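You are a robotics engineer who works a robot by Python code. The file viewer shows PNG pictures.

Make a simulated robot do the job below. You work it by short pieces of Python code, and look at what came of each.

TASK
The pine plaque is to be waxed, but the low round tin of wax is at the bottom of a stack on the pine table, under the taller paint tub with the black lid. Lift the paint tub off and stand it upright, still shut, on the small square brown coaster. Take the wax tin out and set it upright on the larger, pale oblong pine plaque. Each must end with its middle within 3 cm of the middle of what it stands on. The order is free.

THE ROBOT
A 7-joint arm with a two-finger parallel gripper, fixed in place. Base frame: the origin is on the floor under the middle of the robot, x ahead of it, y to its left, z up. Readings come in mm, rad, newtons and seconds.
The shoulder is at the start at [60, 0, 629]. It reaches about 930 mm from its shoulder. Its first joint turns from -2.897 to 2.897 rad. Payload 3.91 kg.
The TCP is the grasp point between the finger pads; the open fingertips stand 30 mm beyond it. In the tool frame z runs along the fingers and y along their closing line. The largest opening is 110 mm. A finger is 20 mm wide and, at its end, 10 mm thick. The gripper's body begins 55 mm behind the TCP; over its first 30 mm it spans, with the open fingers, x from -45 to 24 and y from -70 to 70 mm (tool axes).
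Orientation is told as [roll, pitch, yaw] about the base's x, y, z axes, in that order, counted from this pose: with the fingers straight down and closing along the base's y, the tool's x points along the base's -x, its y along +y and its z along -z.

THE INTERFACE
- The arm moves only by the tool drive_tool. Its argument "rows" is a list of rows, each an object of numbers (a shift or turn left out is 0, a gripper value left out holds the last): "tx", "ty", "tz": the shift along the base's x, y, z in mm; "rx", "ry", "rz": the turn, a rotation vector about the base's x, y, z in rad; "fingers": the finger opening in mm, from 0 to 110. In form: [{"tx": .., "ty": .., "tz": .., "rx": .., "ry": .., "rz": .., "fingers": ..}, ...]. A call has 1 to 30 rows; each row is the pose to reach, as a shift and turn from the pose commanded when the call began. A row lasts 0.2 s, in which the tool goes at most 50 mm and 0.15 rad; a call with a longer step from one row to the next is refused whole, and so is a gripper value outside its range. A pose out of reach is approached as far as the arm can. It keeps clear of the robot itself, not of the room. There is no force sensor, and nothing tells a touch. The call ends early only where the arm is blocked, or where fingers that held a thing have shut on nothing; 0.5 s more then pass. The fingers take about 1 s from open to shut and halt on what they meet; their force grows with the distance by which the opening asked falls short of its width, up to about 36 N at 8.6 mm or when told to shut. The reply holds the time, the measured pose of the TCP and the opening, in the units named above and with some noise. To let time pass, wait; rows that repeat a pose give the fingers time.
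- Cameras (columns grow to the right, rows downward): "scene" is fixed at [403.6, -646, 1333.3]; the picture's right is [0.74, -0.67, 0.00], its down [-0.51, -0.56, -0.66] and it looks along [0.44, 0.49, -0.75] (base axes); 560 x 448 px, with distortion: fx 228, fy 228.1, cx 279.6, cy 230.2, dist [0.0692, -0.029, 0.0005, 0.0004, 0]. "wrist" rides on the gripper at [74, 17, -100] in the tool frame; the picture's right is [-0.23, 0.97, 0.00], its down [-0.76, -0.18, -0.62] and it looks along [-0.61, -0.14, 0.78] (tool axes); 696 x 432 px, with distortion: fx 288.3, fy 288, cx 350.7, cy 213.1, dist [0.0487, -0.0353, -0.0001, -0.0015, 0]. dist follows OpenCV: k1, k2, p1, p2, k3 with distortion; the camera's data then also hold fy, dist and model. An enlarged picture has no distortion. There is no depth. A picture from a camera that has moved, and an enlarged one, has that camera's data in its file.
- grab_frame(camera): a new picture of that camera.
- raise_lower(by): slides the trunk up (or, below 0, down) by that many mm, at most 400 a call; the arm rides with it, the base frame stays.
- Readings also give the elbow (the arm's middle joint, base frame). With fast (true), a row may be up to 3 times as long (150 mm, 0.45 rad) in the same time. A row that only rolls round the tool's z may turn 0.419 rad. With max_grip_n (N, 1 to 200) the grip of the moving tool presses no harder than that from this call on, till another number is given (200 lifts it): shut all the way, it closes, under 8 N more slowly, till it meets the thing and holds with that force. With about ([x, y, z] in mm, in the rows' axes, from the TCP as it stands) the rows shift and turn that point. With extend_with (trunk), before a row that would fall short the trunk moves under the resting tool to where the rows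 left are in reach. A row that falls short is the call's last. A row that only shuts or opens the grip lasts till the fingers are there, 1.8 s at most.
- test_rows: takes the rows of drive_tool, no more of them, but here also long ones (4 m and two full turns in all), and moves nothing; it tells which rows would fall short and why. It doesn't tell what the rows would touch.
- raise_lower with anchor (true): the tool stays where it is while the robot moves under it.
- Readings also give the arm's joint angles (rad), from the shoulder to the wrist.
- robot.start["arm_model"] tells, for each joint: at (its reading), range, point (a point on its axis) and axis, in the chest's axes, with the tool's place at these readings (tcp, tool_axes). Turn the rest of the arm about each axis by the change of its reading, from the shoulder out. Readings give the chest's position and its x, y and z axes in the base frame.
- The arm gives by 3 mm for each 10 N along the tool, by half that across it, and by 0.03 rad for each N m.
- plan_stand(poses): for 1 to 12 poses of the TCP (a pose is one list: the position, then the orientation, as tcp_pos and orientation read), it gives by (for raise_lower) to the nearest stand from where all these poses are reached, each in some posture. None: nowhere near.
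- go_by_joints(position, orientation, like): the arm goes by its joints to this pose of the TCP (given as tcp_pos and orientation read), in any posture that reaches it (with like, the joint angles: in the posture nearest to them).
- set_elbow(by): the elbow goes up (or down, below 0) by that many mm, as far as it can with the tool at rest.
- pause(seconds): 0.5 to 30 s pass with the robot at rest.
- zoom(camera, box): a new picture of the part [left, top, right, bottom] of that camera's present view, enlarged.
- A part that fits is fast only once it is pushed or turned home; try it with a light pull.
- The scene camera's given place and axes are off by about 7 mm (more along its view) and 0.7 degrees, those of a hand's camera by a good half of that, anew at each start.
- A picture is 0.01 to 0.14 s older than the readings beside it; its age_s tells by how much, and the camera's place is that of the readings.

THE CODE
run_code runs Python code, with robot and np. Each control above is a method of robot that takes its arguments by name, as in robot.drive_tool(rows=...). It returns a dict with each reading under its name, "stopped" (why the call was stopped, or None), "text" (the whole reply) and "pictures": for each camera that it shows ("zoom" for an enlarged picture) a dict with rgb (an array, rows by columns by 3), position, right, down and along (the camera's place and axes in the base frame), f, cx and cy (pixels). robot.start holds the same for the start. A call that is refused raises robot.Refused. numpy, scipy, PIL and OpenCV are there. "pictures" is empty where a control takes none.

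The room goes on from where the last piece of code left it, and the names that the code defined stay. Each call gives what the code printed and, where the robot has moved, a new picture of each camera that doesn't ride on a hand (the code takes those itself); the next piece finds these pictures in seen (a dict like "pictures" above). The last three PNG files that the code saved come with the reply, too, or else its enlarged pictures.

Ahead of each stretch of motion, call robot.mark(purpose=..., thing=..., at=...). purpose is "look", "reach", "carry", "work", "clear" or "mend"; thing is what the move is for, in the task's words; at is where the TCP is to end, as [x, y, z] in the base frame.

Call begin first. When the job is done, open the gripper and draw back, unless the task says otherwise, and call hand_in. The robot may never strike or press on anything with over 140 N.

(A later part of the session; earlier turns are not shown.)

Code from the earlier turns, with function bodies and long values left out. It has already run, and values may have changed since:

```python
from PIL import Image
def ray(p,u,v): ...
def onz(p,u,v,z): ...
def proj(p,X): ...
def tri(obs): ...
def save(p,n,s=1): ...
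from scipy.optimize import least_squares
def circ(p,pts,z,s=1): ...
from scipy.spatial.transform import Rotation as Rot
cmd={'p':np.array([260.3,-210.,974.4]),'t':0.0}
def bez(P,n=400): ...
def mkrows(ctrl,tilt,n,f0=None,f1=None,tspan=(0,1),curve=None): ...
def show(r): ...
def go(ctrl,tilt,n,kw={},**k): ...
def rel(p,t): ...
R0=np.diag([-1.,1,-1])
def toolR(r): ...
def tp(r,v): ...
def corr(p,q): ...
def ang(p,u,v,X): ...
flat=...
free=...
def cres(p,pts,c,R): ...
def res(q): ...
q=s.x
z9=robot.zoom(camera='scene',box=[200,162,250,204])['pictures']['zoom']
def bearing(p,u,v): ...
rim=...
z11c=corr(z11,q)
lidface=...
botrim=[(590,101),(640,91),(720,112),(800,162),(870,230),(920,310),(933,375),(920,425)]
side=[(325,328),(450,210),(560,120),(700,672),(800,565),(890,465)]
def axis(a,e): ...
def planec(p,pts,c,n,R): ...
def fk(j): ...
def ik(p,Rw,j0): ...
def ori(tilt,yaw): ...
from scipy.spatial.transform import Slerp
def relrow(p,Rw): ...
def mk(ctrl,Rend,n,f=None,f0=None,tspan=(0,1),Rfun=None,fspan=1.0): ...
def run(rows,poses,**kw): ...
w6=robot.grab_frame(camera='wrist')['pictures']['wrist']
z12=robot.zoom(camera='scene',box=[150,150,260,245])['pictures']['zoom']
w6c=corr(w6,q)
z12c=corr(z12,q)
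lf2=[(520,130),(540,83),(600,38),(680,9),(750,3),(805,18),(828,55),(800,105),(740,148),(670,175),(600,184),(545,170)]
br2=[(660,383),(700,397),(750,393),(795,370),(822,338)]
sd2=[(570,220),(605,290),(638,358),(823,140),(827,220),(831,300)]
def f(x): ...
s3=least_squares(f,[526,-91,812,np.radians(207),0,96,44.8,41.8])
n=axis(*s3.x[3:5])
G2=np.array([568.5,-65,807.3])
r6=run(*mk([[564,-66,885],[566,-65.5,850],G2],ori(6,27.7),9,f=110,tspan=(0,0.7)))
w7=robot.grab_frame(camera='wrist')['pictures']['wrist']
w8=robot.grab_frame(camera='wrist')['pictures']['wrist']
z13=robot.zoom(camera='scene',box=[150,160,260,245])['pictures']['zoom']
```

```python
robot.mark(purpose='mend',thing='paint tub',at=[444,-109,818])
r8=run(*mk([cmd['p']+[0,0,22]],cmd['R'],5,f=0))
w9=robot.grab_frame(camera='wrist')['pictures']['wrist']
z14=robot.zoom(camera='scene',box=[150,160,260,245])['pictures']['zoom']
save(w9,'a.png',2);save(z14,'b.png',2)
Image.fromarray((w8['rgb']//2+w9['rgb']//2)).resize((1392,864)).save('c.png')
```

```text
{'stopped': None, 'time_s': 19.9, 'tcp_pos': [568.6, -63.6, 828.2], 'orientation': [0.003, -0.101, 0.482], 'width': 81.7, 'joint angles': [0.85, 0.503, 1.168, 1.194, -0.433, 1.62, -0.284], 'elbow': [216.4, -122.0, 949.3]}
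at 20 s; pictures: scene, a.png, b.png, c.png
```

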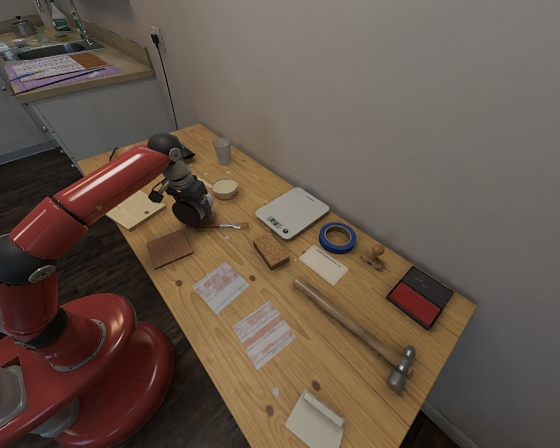

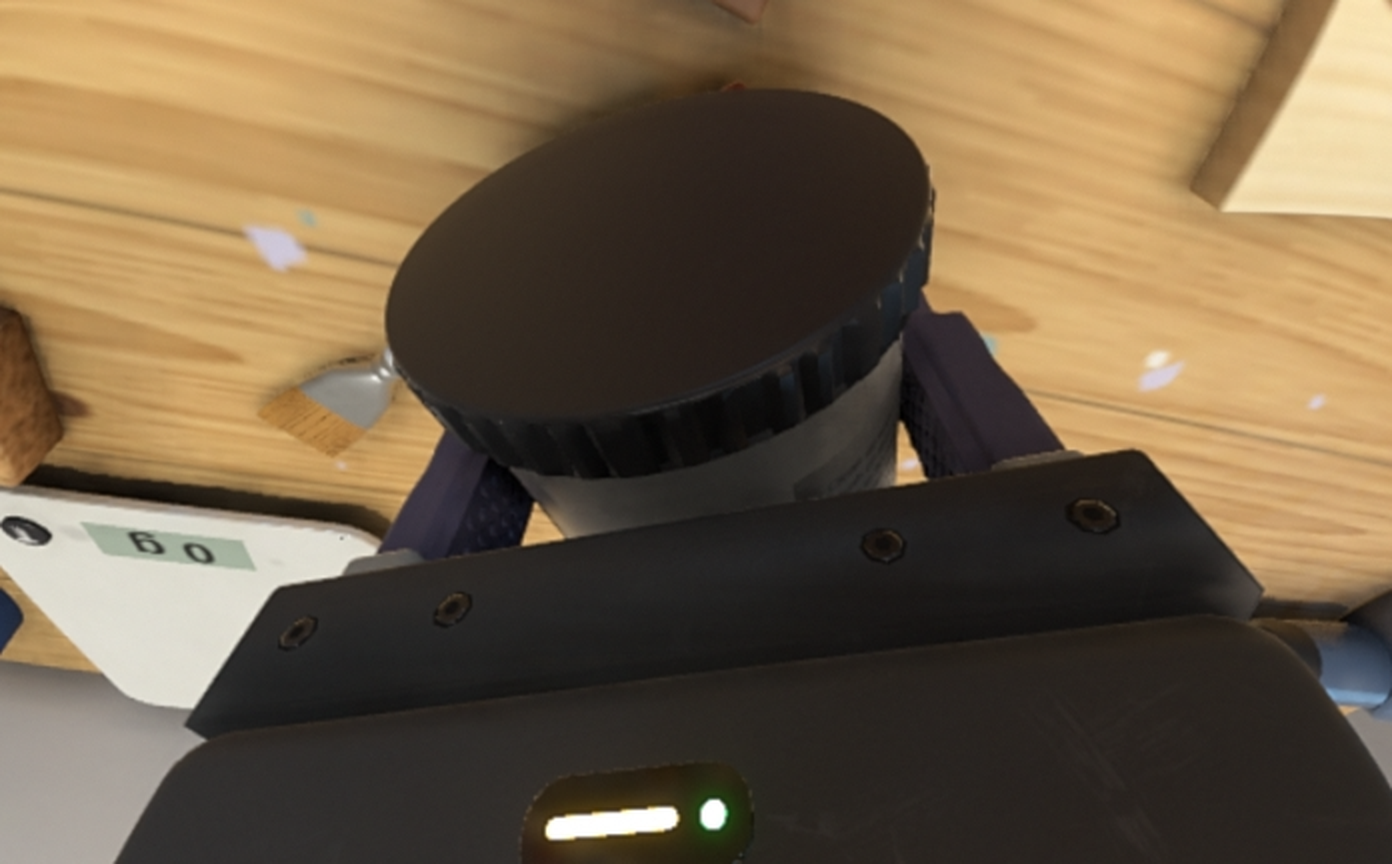

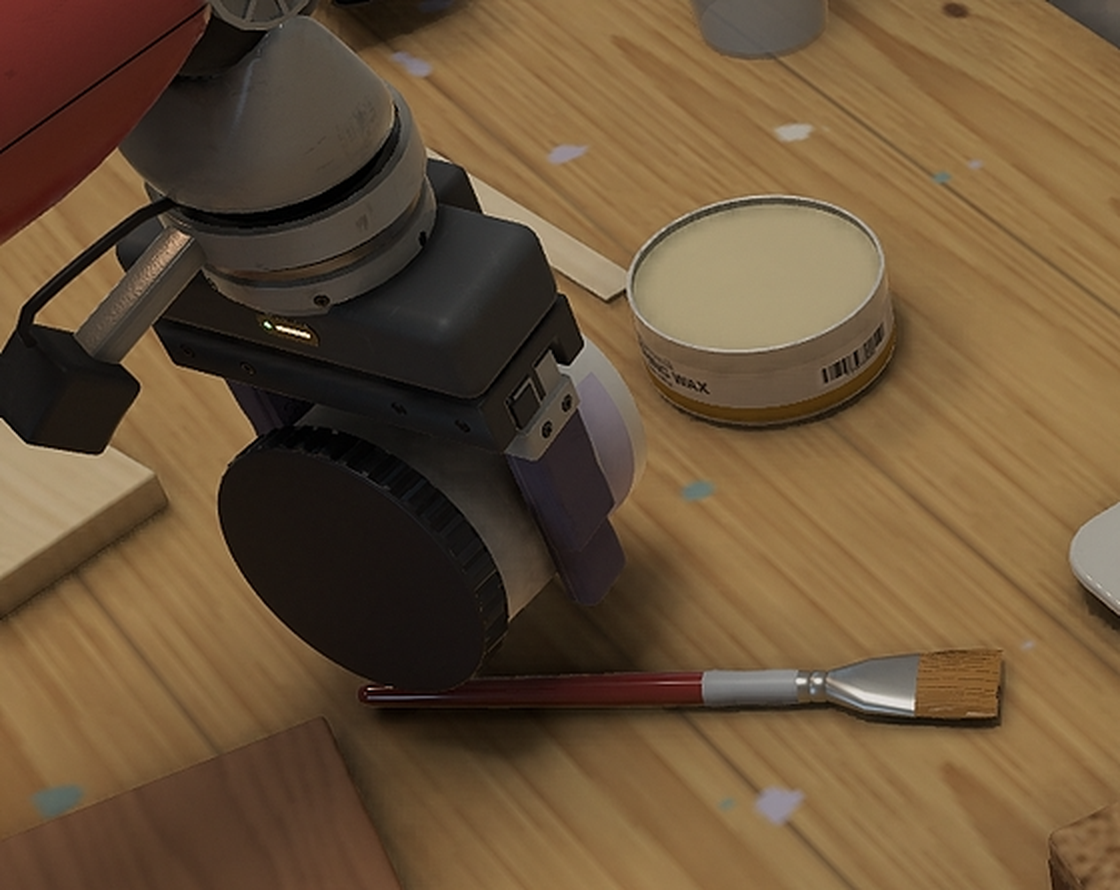

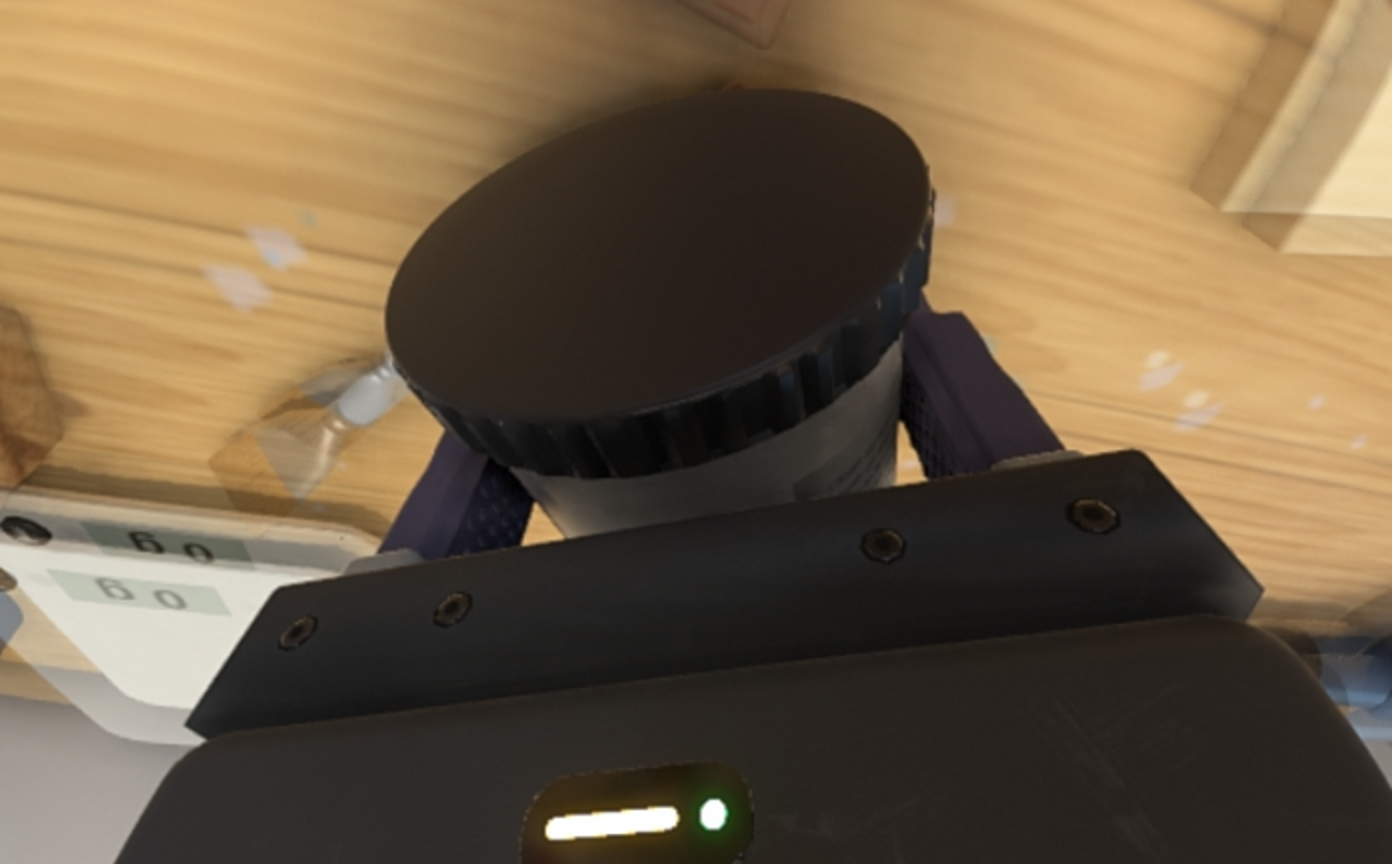

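```python
w9c=corr(w9,q);z14c=corr(z14,q)
lf3=[(386,318),(410,252),(480,183),(600,123),(700,96),(790,89),(880,112),(928,180),(900,260),(820,332),(720,387),(600,417),(480,412),(410,375)]
sd3=[(512,470),(540,503),(566,535)]
lf4=[(219,500),(232,465),(290,447),(370,475),(440,535),(478,600),(484,650),(460,684),(420,689),(350,665),(280,610),(235,552)]
br4=[(600,352),(630,390),(645,440),(638,480)]
sd4=[(510,623),(553,578),(620,505)]
def f(x):
    c=x[:3];n=axis(x[3],x[4]);H=94.5
    out=[]
    for p,a,b,sd in [(z14c,lf4,br4,sd4),(w9c,lf3,[],sd3)]:
        out+=planec(p,a,c,n,44.7)+planec(p,b,c-n*H,n,41.7)
        for u,v in sd:
            o,d=ray(p,u/2,v/2);m=np.cross(d,n);m/=np.linalg.norm(m);out.append(abs((c-o)@m)-42)
    return out
s4=least_squares(f,[526,-86,832,np.radians(207),0.09]);print(s4.x[:3],np.degrees(s4.x[3:5]),s4.fun.round(1))
Rt=toolR(r8);nt=Rt.T@axis(*s4.x[3:5]);ct=Rt.T@(s4.x[:3]-np.array(r8['tcp_pos']));print(nt,np.degrees(np.arcsin(nt[2])),ct,ct-nt*96)
Rend=ori(-79,112)
rows,poses=mk([cmd['p']+[0,0,35],[500,-90,880],[444,-108.5,870],[444,-108.5,833]],Rend,28,f=0,tspan=(0.03,0.93))
print(robot.test_rows(rows=rows)['text'])
j=np.array(r8['joint angles'])
for X,Rw in poses:
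    M=Rw.as_matrix()@R0;n=M@nt;b=X+M@(ct-nt*96);l=X+M@ct
    j,e=ik(X,Rw,j)
    print(X.round(),'low',round(min(b[2]-42*np.sqrt(max(0,1-n[2]**2)),l[2]-13*n[2]-46*np.sqrt(max(0,1-n[2]**2)))),'hand',round(min((X+M@np.array([a,c,-55]))[2] for a in(-45,24) for c in(-70,70))),j.round(2))
```

```text
[528.22  -86.059 831.571] [207.889   5.059] [ 0.7  1.4  2.4  2.9  1.5 -0.4 -1.  -1.  -1.9 -3.1 -3.6 -1.2  0.1  0.6
 -0.6 -0.7 -0.5 -0.2 -0.3 -0.4  0.8  1.8  0.6  0.7  1.2  0.6 -0.5 -1.4
 -2.4 -2.3 -2.4 -2.2 -1.7 -1.2 -1.2 -1. ]
[ 0.982 -0.004 -0.188] -10.846404894300392 [45.615 -1.158 -8.014] [-48.669  -0.757  10.051]
every row is in reach
[568. -65. 830.] low 783 hand 882 [ 0.85  0.51  1.17  1.19 -0.44  1.62 -0.29]
[568. -65. 831.] low 784 hand 883 [ 0.84  0.51  1.16  1.18 -0.45  1.63 -0.29]
[568. -65. 834.] low 786 hand 885 [ 0.82  0.51  1.16  1.17 -0.46  1.65 -0.3 ]
[567. -66. 837.] low 789 hand 888 [ 0.8   0.51  1.15  1.15 -0.49  1.67 -0.32]
[565. -66. 841.] low 791 hand 891 [ 0.78  0.51  1.14  1.14 -0.52  1.71 -0.35]
[562. -67. 846.] low 794 hand 892 [ 0.75  0.51  1.13  1.13 -0.57  1.75 -0.39]
[558. -69. 850.] low 796 hand 891 [ 0.73  0.5   1.13  1.12 -0.61  1.78 -0.44]
[553. -71. 854.] low 798 hand 889 [ 0.71  0.49  1.12  1.13 -0.66  1.81 -0.49]
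[546. -73. 857.] low 799 hand 886 [ 0.7   0.47  1.12  1.15 -0.72  1.83 -0.55]
[539. -75. 860.] low 800 hand 882 [ 0.7   0.44  1.11  1.19 -0.77  1.84 -0.62]
[532. -78. 863.] low 801 hand 877 [ 0.7   0.42  1.11  1.24 -0.83  1.84 -0.69]
[523. -81. 865.] low 801 hand 872 [ 0.71  0.38  1.12  1.3  -0.88  1.83 -0.75]
[515. -84. 867.] low 802 hand 866 [ 0.73  0.34  1.13  1.37 -0.94  1.81 -0.82]
[506. -87. 867.] low 802 hand 860 [ 0.76  0.29  1.14  1.45 -0.98  1.78 -0.88]
[497. -90. 868.] low 803 hand 854 [ 0.8   0.24  1.14  1.54 -1.03  1.73 -0.95]
[489. -93. 867.] low 803 hand 848 [ 0.84  0.17  1.15  1.63 -1.06  1.67 -1.01]
[480. -96. 866.] low 803 hand 842 [ 0.88  0.1   1.15  1.71 -1.09  1.59 -1.06]
[473. -99. 864.] low 803 hand 837 [ 0.91  0.02  1.13  1.8  -1.11  1.5  -1.11]
[ 465. -101.  861.] low 802 hand 832 [ 0.92 -0.05  1.1   1.88 -1.13  1.41 -1.15]
[ 459. -103.  858.] low 801 hand 827 [ 0.92 -0.11  1.07  1.95 -1.16  1.33 -1.17]
[ 454. -105.  854.] low 799 hand 822 [ 0.91 -0.16  1.04  2.02 -1.2   1.26 -1.18]
[ 449. -107.  850.] low 796 hand 817 [ 0.91 -0.19  1.02  2.07 -1.24  1.21 -1.18]
[ 447. -108.  845.] low 793 hand 812 [ 0.9  -0.22  1.01  2.12 -1.28  1.17 -1.17]
[ 445. -108.  841.] low 790 hand 807 [ 0.9  -0.23  1.01  2.15 -1.32  1.15 -1.16]
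[ 444. -108.  838.] low 788 hand 804 [ 0.9  -0.23  1.01  2.17 -1.34  1.14 -1.14]
[ 444. -108.  835.] low 785 hand 801 [ 0.9  -0.23  1.01  2.18 -1.35  1.14 -1.13]
[ 444. -108.  834.] low 784 hand 800 [ 0.9  -0.23  1.01  2.18 -1.35  1.14 -1.13]
[ 444. -108.  833.] low 783 hand 799 [ 0.9  -0.23  1.02  2.18 -1.36  1.14 -1.13]
at 20 s; pictures: scene
```

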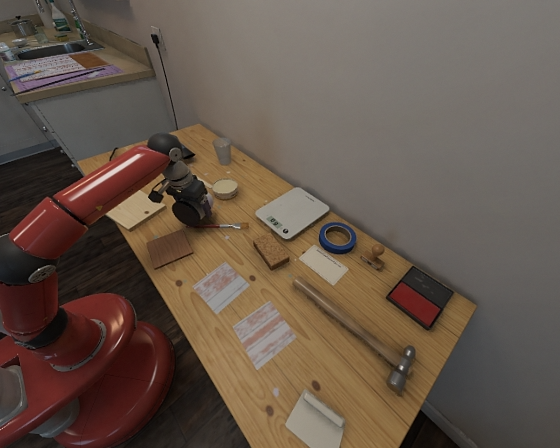

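```python
r9=run(rows,poses)
w10=robot.grab_frame(camera='wrist')['pictures']['wrist']
z15=robot.zoom(camera='scene',box=[110,190,220,280])['pictures']['zoom']
save(w10,'a.png',2);save(z15,'b.png',2)
Image.fromarray((w10['rgb']//2+w9['rgb']//2)).save('c.png')
```

```text
{'stopped': None, 'time_s': 26.4, 'tcp_pos': [445.3, -108.0, 832.3], 'orientation': [0.018, 1.374, 1.972], 'width': 81.7, 'joint angles': [0.962, -0.258, 1.047, 2.18, -1.33, 1.103, -1.148], 'elbow': [42.9, 81.9, 992.6]}
at 26 s; pictures: scene, a.png, b.png, c.png
```

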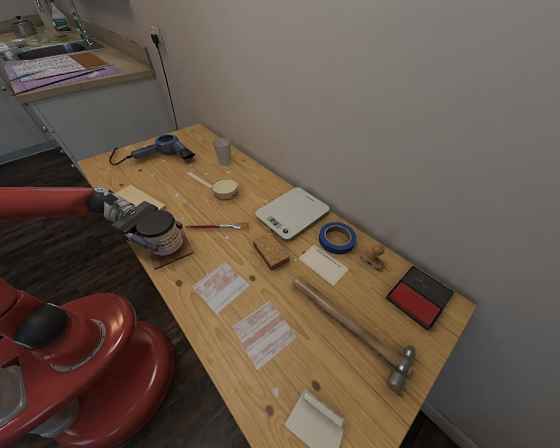

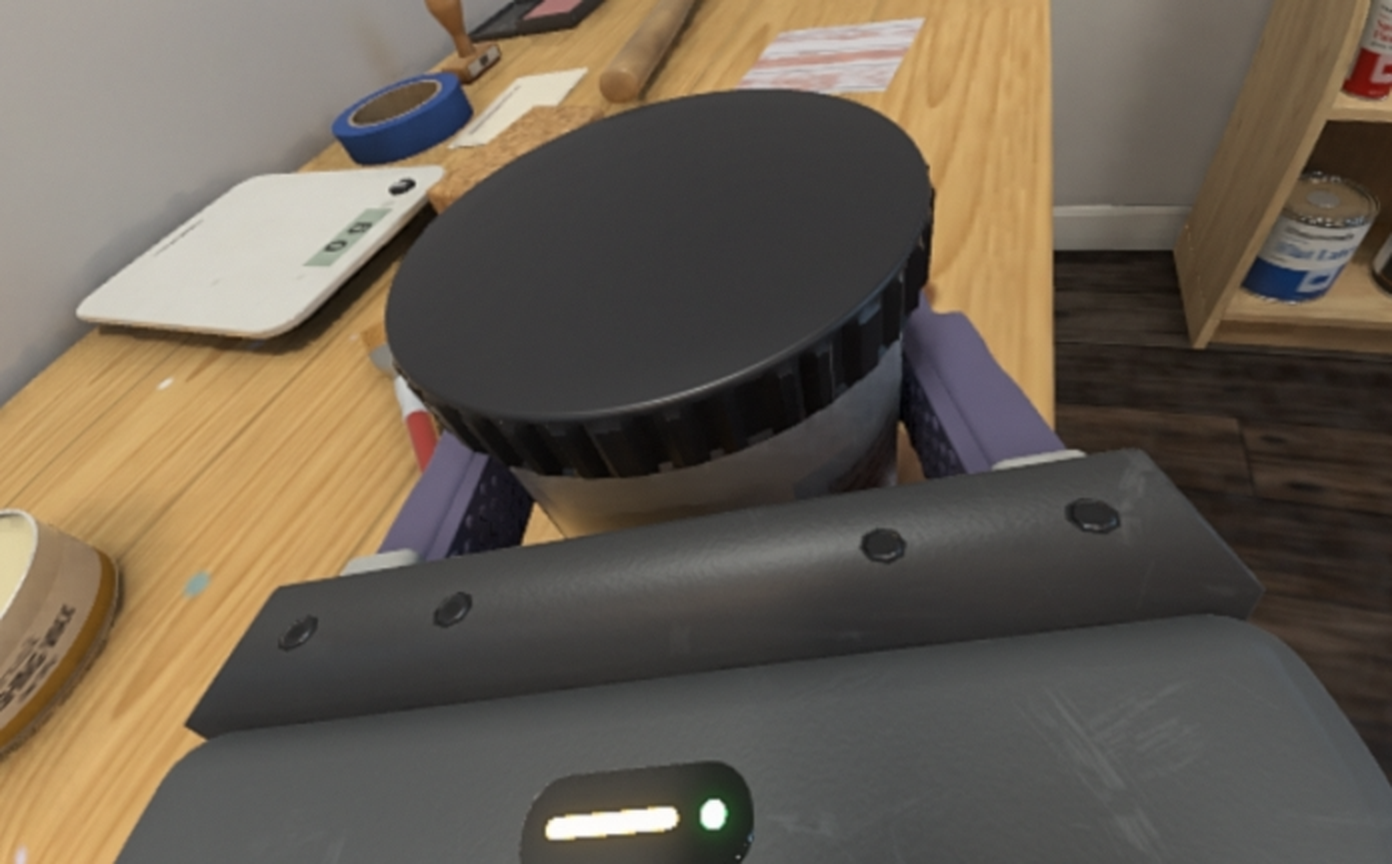

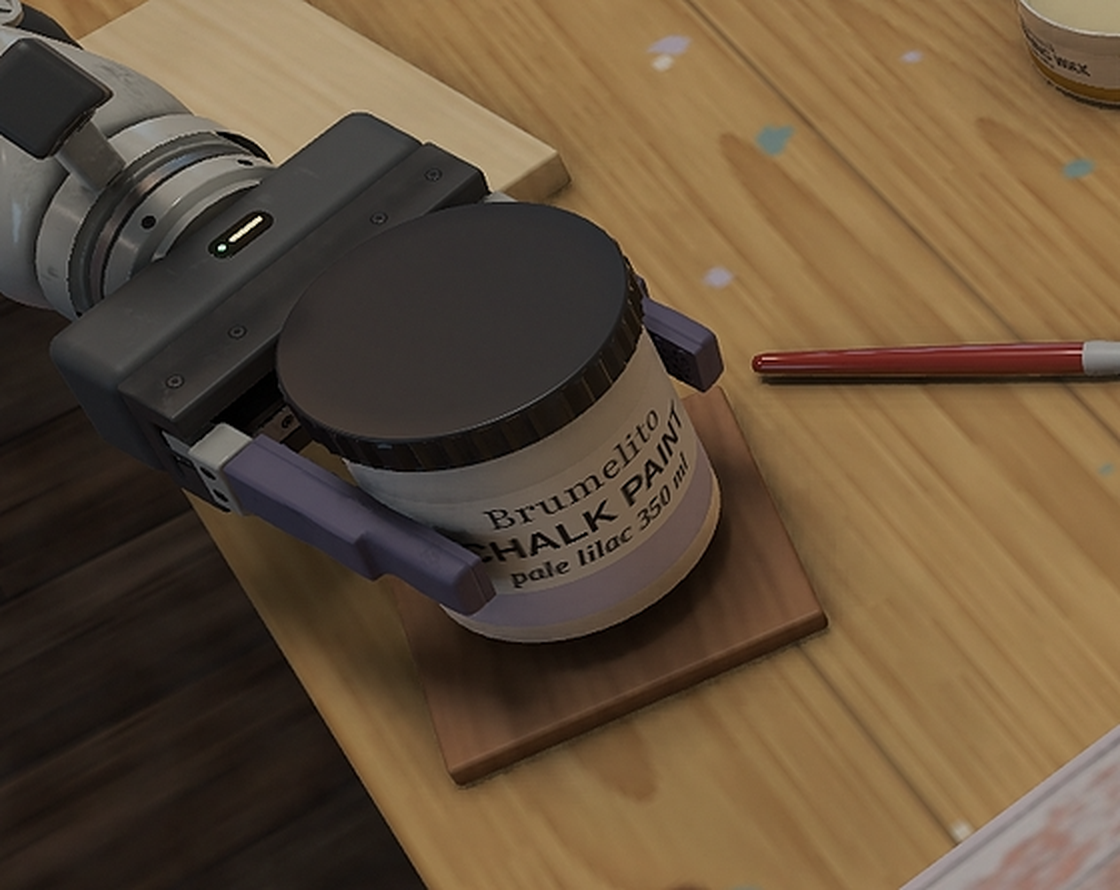

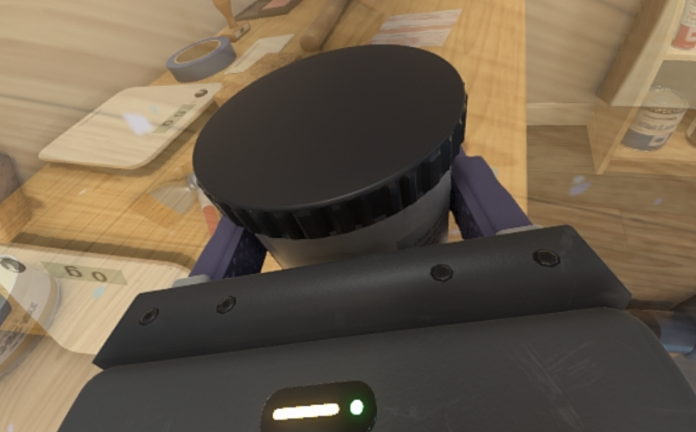

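```python
z15c=corr(z15,q)
for z in (778,783,788): print(z,circ(z15c,[(445,610),(480,635),(540,643),(610,627),(670,590),(708,545),(720,505)],z,2))
print(toolR(r9)@nt,tp(r9,ct-nt*96))
r10=run(*mk([[443.5,-108.5,816.5]],cmd['R'],5,f=0))
w11=robot.grab_frame(camera='wrist')['pictures']['wrist']
z16=robot.zoom(camera='scene',box=[110,190,220,280])['pictures']['zoom']
save(z16,'b.png',2)
Image.fromarray((w10['rgb']//2+w11['rgb']//2)).resize((1392,864)).save('c.png')
```

```text
778 (array([ 444.9, -101. ,   42.7]), np.float64(0.2))
783 (array([ 444.5, -105.9,   42.3]), np.float64(0.2))
788 (array([ 444.1, -110.8,   41.9]), np.float64(0.2))
[ 0.01  -0.004  1.   ] [ 445.968 -108.099  782.603]
{'stopped': None, 'time_s': 27.5, 'tcp_pos': [443.1, -105.1, 819.5], 'orientation': [0.013, 1.382, 1.97], 'width': 81.7, 'joint angles': [0.972, -0.236, 1.082, 2.213, -1.365, 1.126, -1.086], 'elbow': [49.6, 76.1, 999.2]}
at 27 s; pictures: scene, b.png, c.png
```

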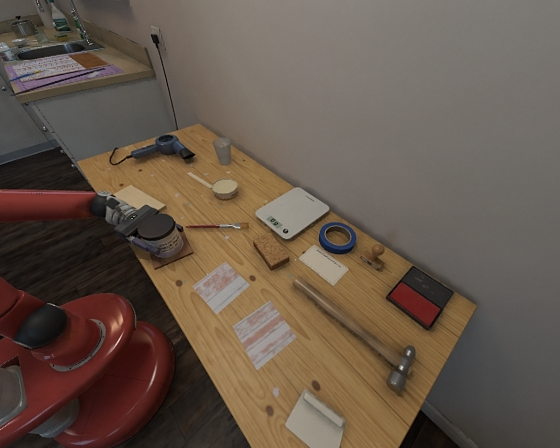

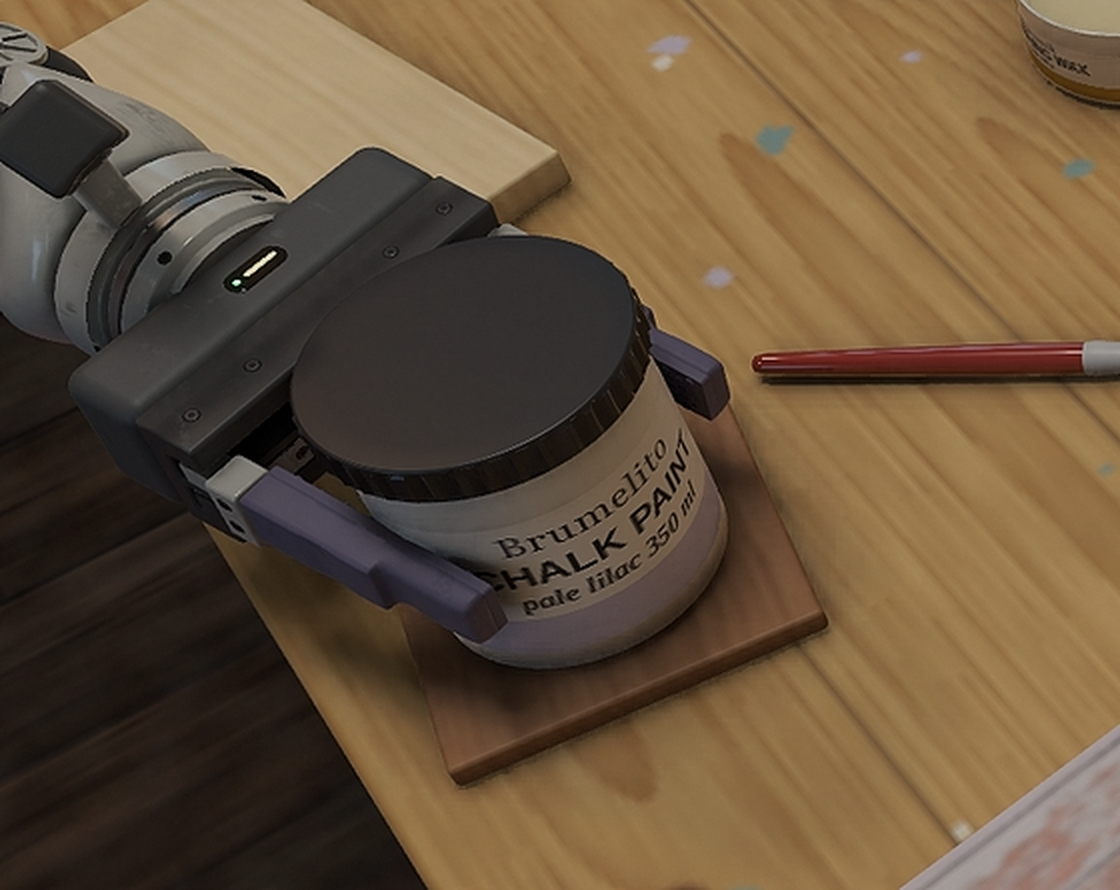

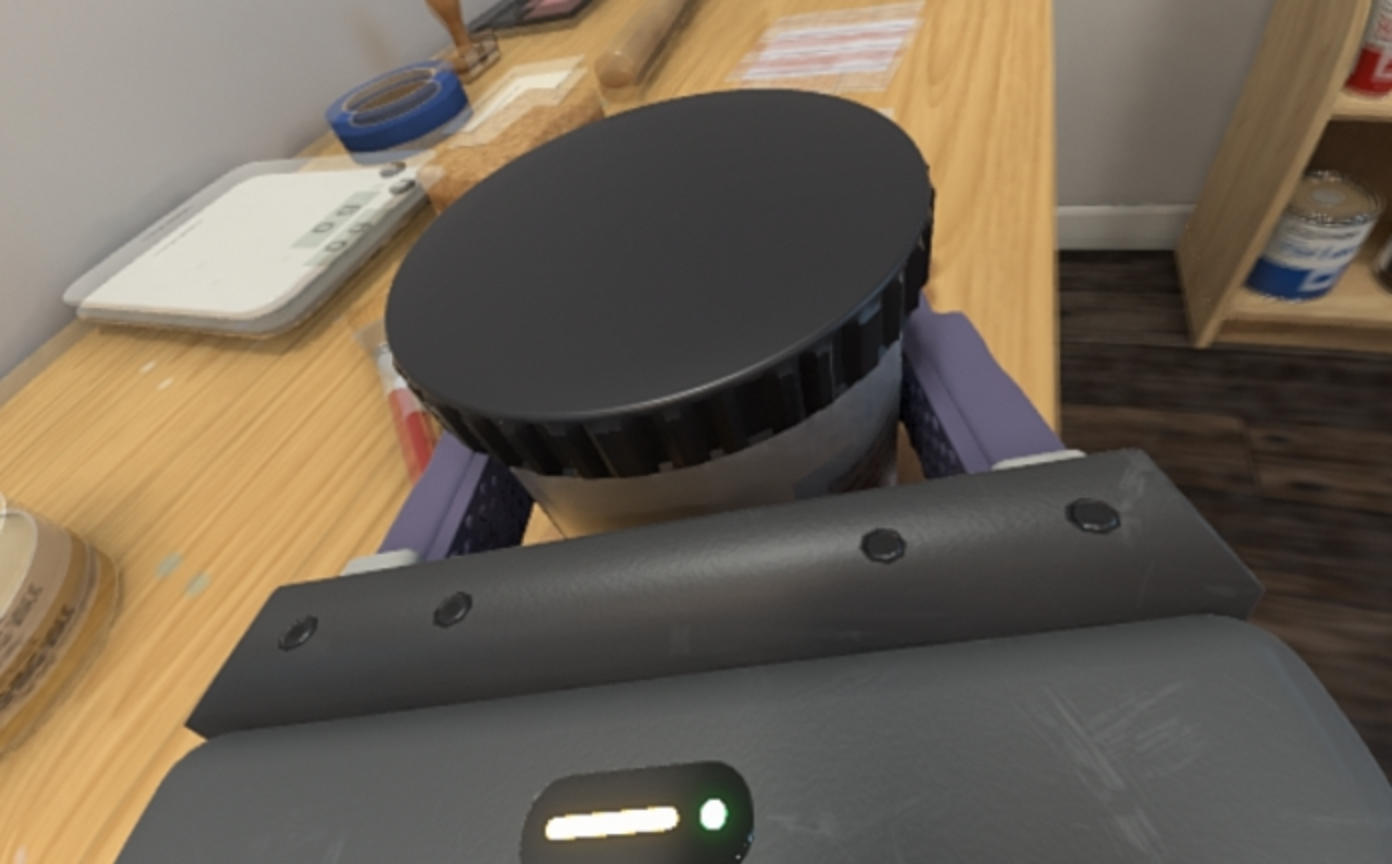

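```python
hd=np.array([np.cos(np.radians(112)),np.sin(np.radians(112)),0])
E=cmd['p']+hd*45+[0,0,95]
robot.mark(purpose='clear',thing='paint tub',at=E.round(1).tolist())
show(robot.drive_tool(rows=[{'fingers':110}]))
r11=run(*mk([cmd['p']+hd*40+[0,0,22],E],cmd['R'],7,f=110))
z17=robot.zoom(camera='scene',box=[110,190,220,280])['pictures']['zoom']
z18=robot.zoom(camera='scene',box=[175,195,260,250])['pictures']['zoom']
save(z17,'a.png',2);save(z18,'b.png',2)
print([onz(z14c,u/2,v/2,766.5).round(1) for u,v in [(358,695),(702,689),(812,686),(917,686),(1001,684)]])
```

```text
{'stopped': None, 'time_s': 28.0, 'tcp_pos': [444.0, -106.3, 815.9], 'orientation': [0.018, 1.385, 1.975], 'width': 110.2, 'joint angles': [0.976, -0.227, 1.091, 2.22, -1.375, 1.131, -1.072], 'elbow': [48.1, 75.6, 999.1]}
{'stopped': None, 'time_s': 30.2, 'tcp_pos': [427.5, -65.5, 913.0], 'orientation': [0.016, 1.383, 1.973], 'width': 110.2, 'joint angles': [0.695, -0.314, 0.859, 2.014, -1.204, 1.239, -1.395], 'elbow': [10.2, 80.9, 993.5]}
[array([520.2, -62.8, 766.5]), array([ 603.5, -134.9,  766.5]), array([ 630.4, -157.7,  766.5]), array([ 655.5, -180.5,  766.5]), array([ 676.2, -198.1,  766.5])]
at 30 s; pictures: scene, a.png, b.png
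```

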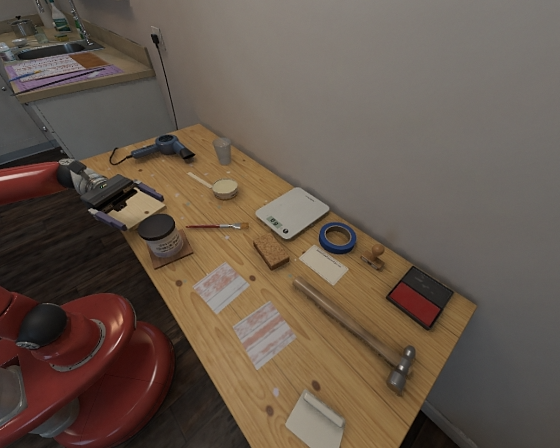

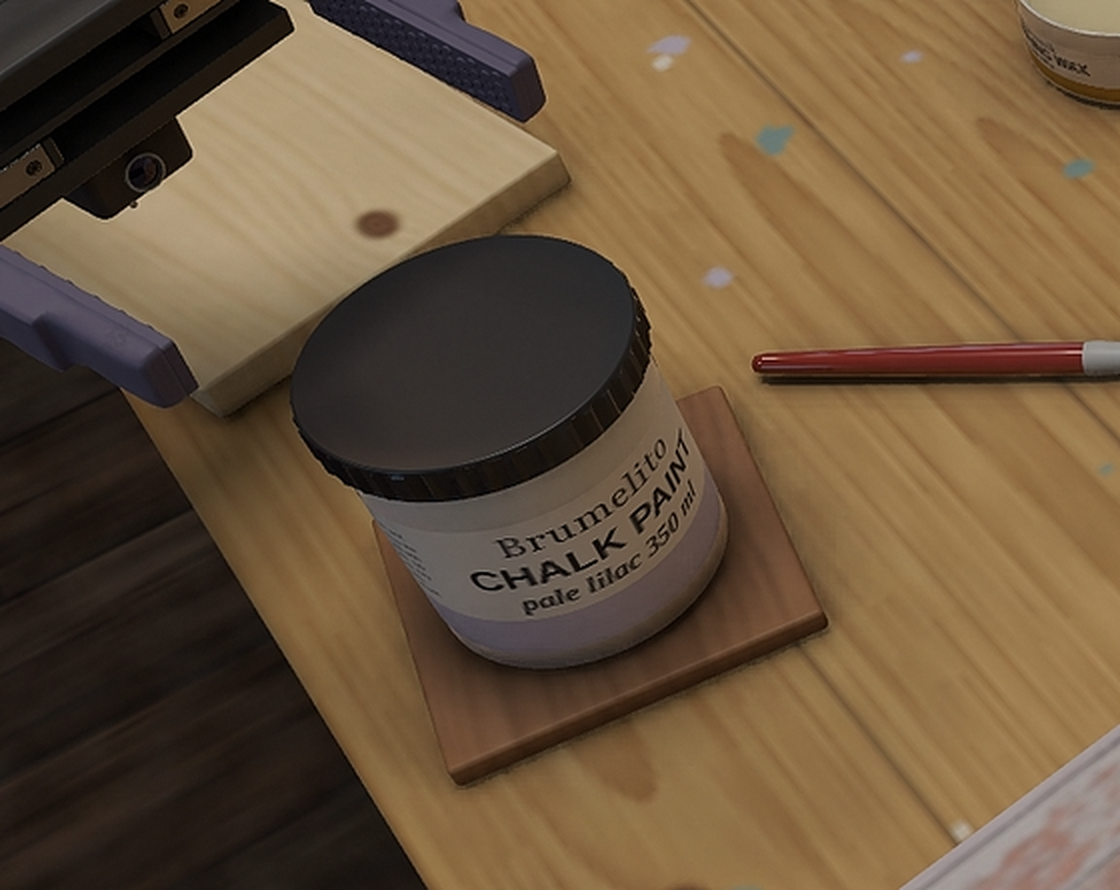

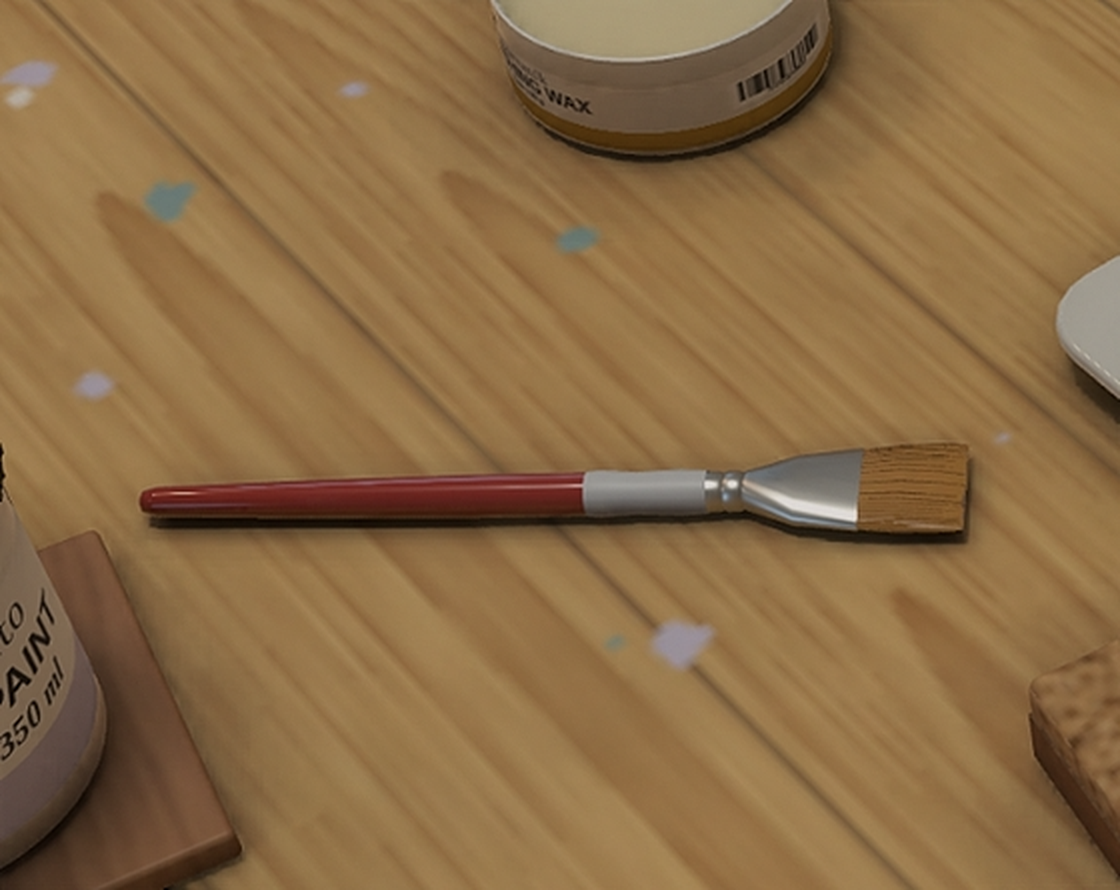

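```python
B1=np.array([602.5,-134,794.]);hb=np.array([np.cos(np.radians(139)),np.sin(np.radians(139)),0])
B1=np.array([603.5,-134.9,794.])+hb*3
Rb=ori(-10,139)
rows,poses=mk([[480,-75,935],[585,-120,935],B1+hb*7+[0,0,42]],Rb,20,f=40,f0=110,tspan=(0,0.92),fspan=0.8)
print(robot.test_rows(rows=rows+[relrow(B1,Rb),relrow(B1+[0,0,20],Rb),relrow([650.6,-105,812],ori(-10,97.5)),relrow([650.6,-105,794],ori(-10,97.5)),relrow([645,-100,830],ori(-10,97.5))])['text'])
# clearance of the hand from the tub
pts=np.array([[a,b,c] for a in(-10,10) for b in np.linspace(-70,70,15) for c in (-55,0,30)]+[[-45,b,c] for b in(-20,20) for c in(-55,-100)])
for X,Rw in poses:
    Q=X+pts@(Rw.as_matrix()@R0).T
    dr=np.maximum(0,np.linalg.norm(Q[:,:2]-[444,-106],axis=1)-46);dz=np.maximum(0,Q[:,2]-866)
    print(round(np.hypot(dr,dz).min()),end=' ')
```

```text
every row is in reach
30 31 32 33 33 34 34 33 32 31 36 45 50 56 61 59 57 56 55 55
at 30 s; pictures: scene
```

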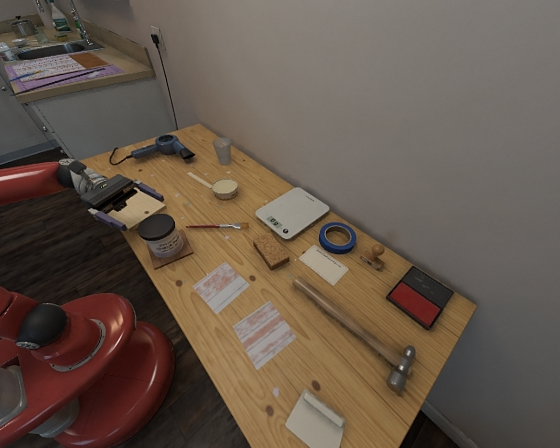

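```python
robot.mark(purpose='mend',thing='brush',at=B1.round(1).tolist())
r12=run(rows,poses)
w12=robot.grab_frame(camera='wrist')['pictures']['wrist']
z19=robot.zoom(camera='scene',box=[175,185,260,250])['pictures']['zoom']
save(w12,'a.png',2);save(z19,'b.png',2)
```

```text
{'stopped': None, 'time_s': 34.4, 'tcp_pos': [596.4, -128.4, 835.0], 'orientation': [0.002, 0.174, 2.425], 'width': 39.9, 'joint angles': [0.634, 0.464, 0.738, 1.059, -0.424, 1.588, -2.433], 'elbow': [228.7, -95.1, 955.4]}
at 34 s; pictures: scene, a.png, b.png
```

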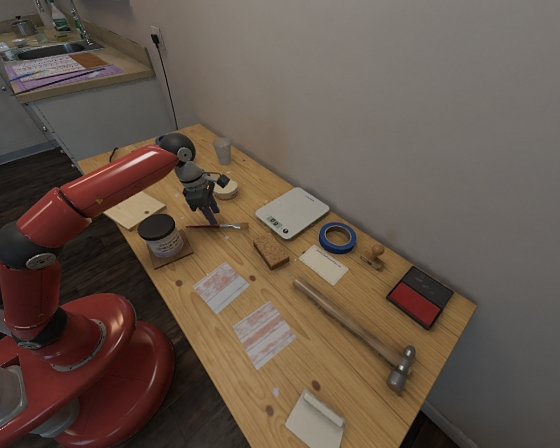

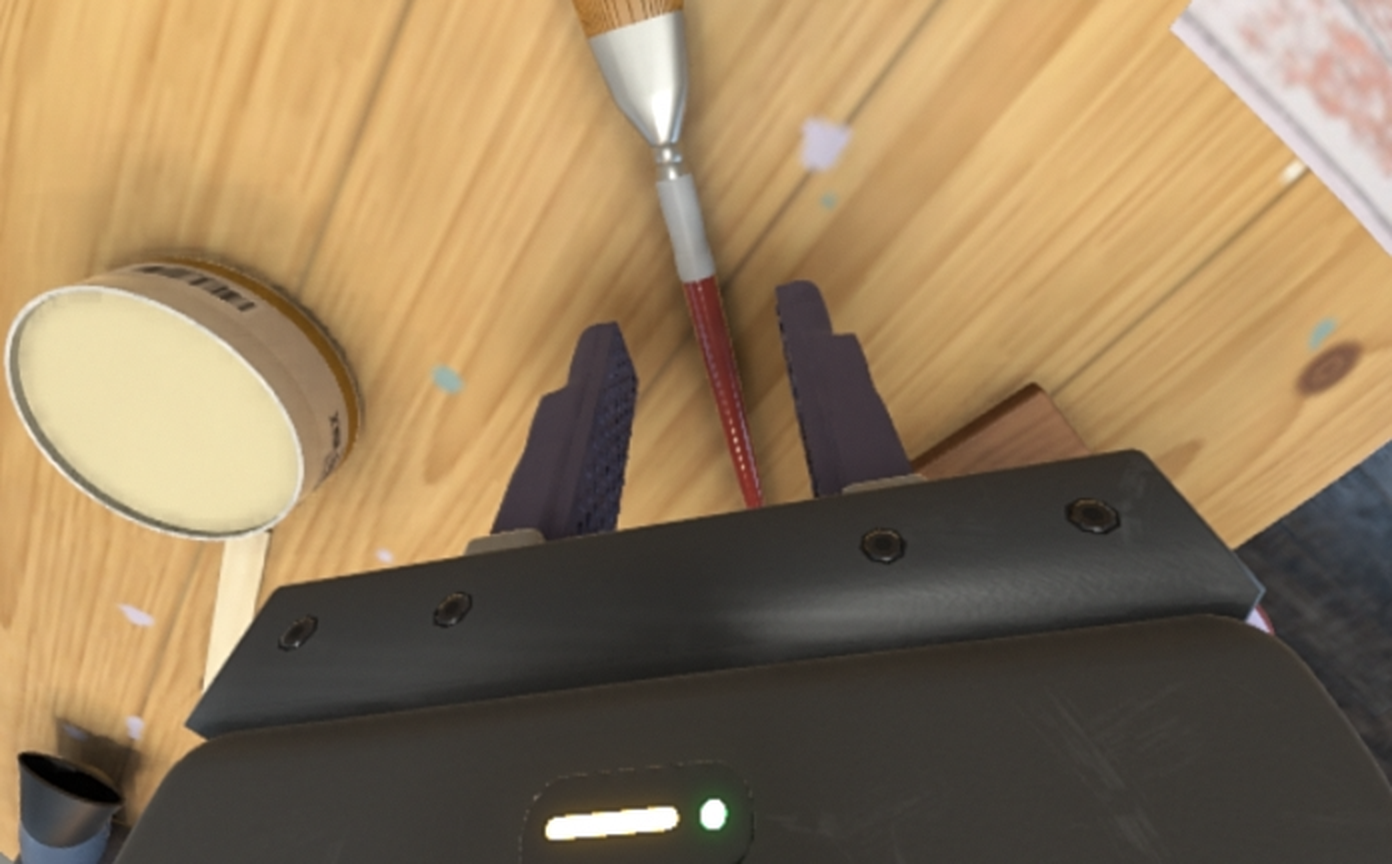

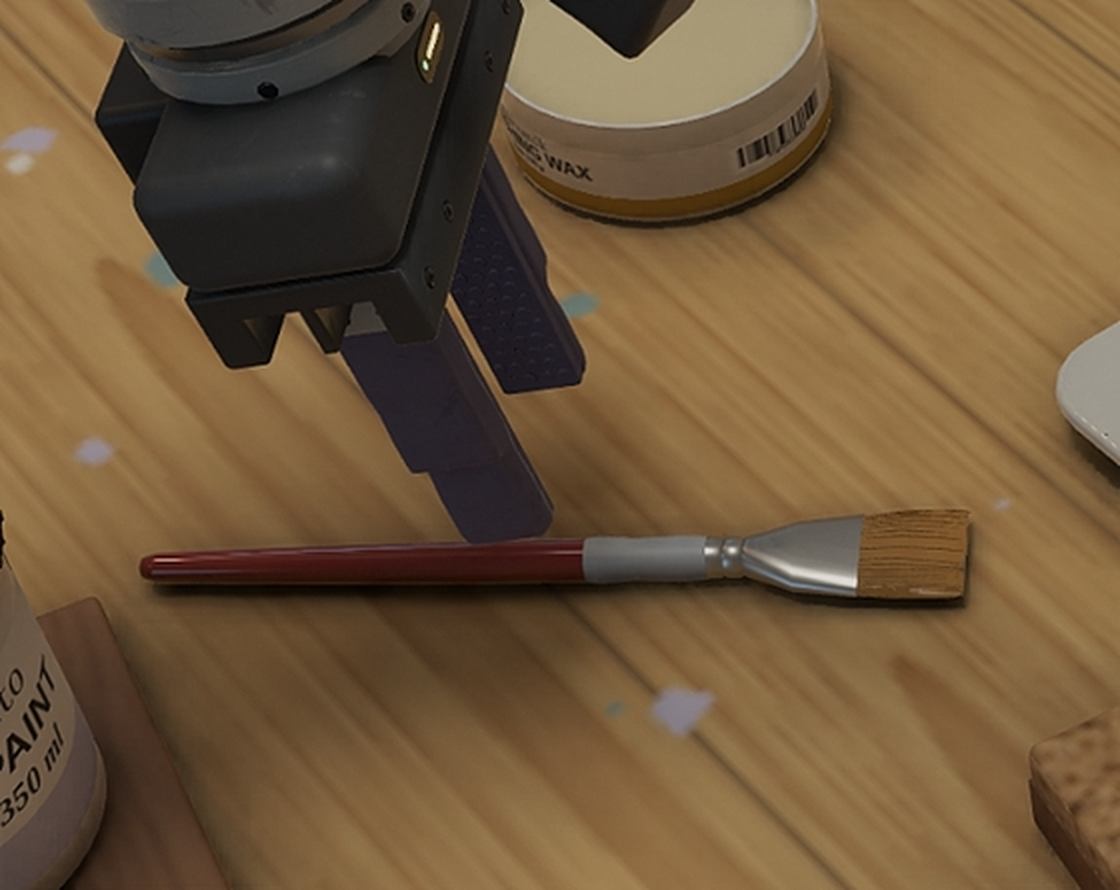

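```python
flat[0]=flat[0][:2]+[(w12,1329/2,368/2)];flat[4]=flat[4][:2]+[(w12,1294/2,172/2)]
flat=flat[:8]+[[(z19,341,355),(w12,825/2,72),(w6,186,78.5),(w9,276/2,247/2)],[(z18,577/2,239/2),(w12,447/2,379/2),(w10,197/2,584/2)],[(z19,307,354.5),(w12,414,100.5),(w6,199,66.5),(w9,307/2,218/2)],[(z18,353/2,90/2),(w12,192,555/2),(w6,870/2,339/2)],[(z12,291/2,433/2),(w6,530,121),(w9,1158/2,359/2)]]
q0=np.r_[q[:23],np.concatenate([tri(o)[0][:2] for o in flat]),np.concatenate([tri(o)[0] for o in free])]
s=least_squares(res,q0,x_scale='jac',loss='soft_l1');q2=s.x
print(q2[:12]);print(dict(zip('zt,cx,cy,Rt,ht,ux,uy,Rb,Rl,zl,zlb'.split(','),q2[12:23].round(1).tolist())));print(q2[-15:].reshape(5,3));print(np.abs(s.fun).max(),s.fun.std())
w12c=corr(w12,q2)
print([onz(w12c,u/2,v/2,q2[12]+5.5).round(1) for u,v in [(698,278),(674,177),(752,500)]])
print(circ(w12c,[(8,360),(30,303),(90,287),(170,313),(250,368),(298,440),(297,500),(240,536),(160,528),(80,485),(25,420)],q2[12]+q2[16],2),circ(corr(z9,q2),rim,q2[12]+q2[16],2))
```

```text
[ 3.474 -0.103 -1.888  0.003  0.005 -0.001  0.748  1.334 -5.09  -0.004
 -0.005 -0.   ]
{'zt': 760.4, 'cx': 721.2, 'cy': -0.8, 'Rt': 45.2, 'ht': 36.4, 'ux': 721.5, 'uy': -1.0, 'Rb': 41.1, 'Rl': 46.1, 'zl': 895.3, 'zlb': 882.1}
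[[ 381.614 -151.93   766.251]
 [ 489.095 -171.661  766.352]
 [ 509.243  -64.008  765.922]
 [ 452.721   75.136  775.748]
 [ 380.886   39.377  772.739]]
2.8364783974212457 0.7243274065570664
[array([ 604.8, -134.2,  765.9]), array([ 627.9, -154.3,  765.9]), array([536.1, -75.3, 765.9])]
(array([719.3,   0.7,  45.2]), np.float64(1.1)) (array([720. ,  -0.6,  45.8]), np.float64(0.6))
at 34 s; pictures: none, as the robot has not moved
```

```python
B1=np.array([604.5,-134.3,793.3])+hb*3
r13=run(*mk([B1],Rb,5,f=28,f0=40))
r14=robot.drive_tool(rows=[{'fingers':0}]);show(r14)
w13=robot.grab_frame(camera='wrist')['pictures']['wrist']
z20=robot.zoom(camera='scene',box=[175,185,260,250])['pictures']['zoom']
save(w13,'a.png',1.5);save(z20,'b.png',2)
```

```text
{'stopped': None, 'time_s': 36.1, 'tcp_pos': [602.7, -132.8, 792.4], 'orientation': [0.006, 0.171, 2.425], 'width': 26.8, 'joint angles': [0.675, 0.48, 0.764, 1.178, -0.445, 1.477, -2.403], 'elbow': [231.8, -105.2, 949.5]}
{'stopped': None, 'time_s': 37.1, 'tcp_pos': [602.8, -132.7, 791.4], 'orientation': [-0.002, 0.17, 2.425], 'width': 9.8, 'joint angles': [0.684, 0.476, 0.766, 1.183, -0.436, 1.47, -2.405], 'elbow': [229.8, -102.6, 948.9]}
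at 37 s; pictures: scene, a.png, b.png
```

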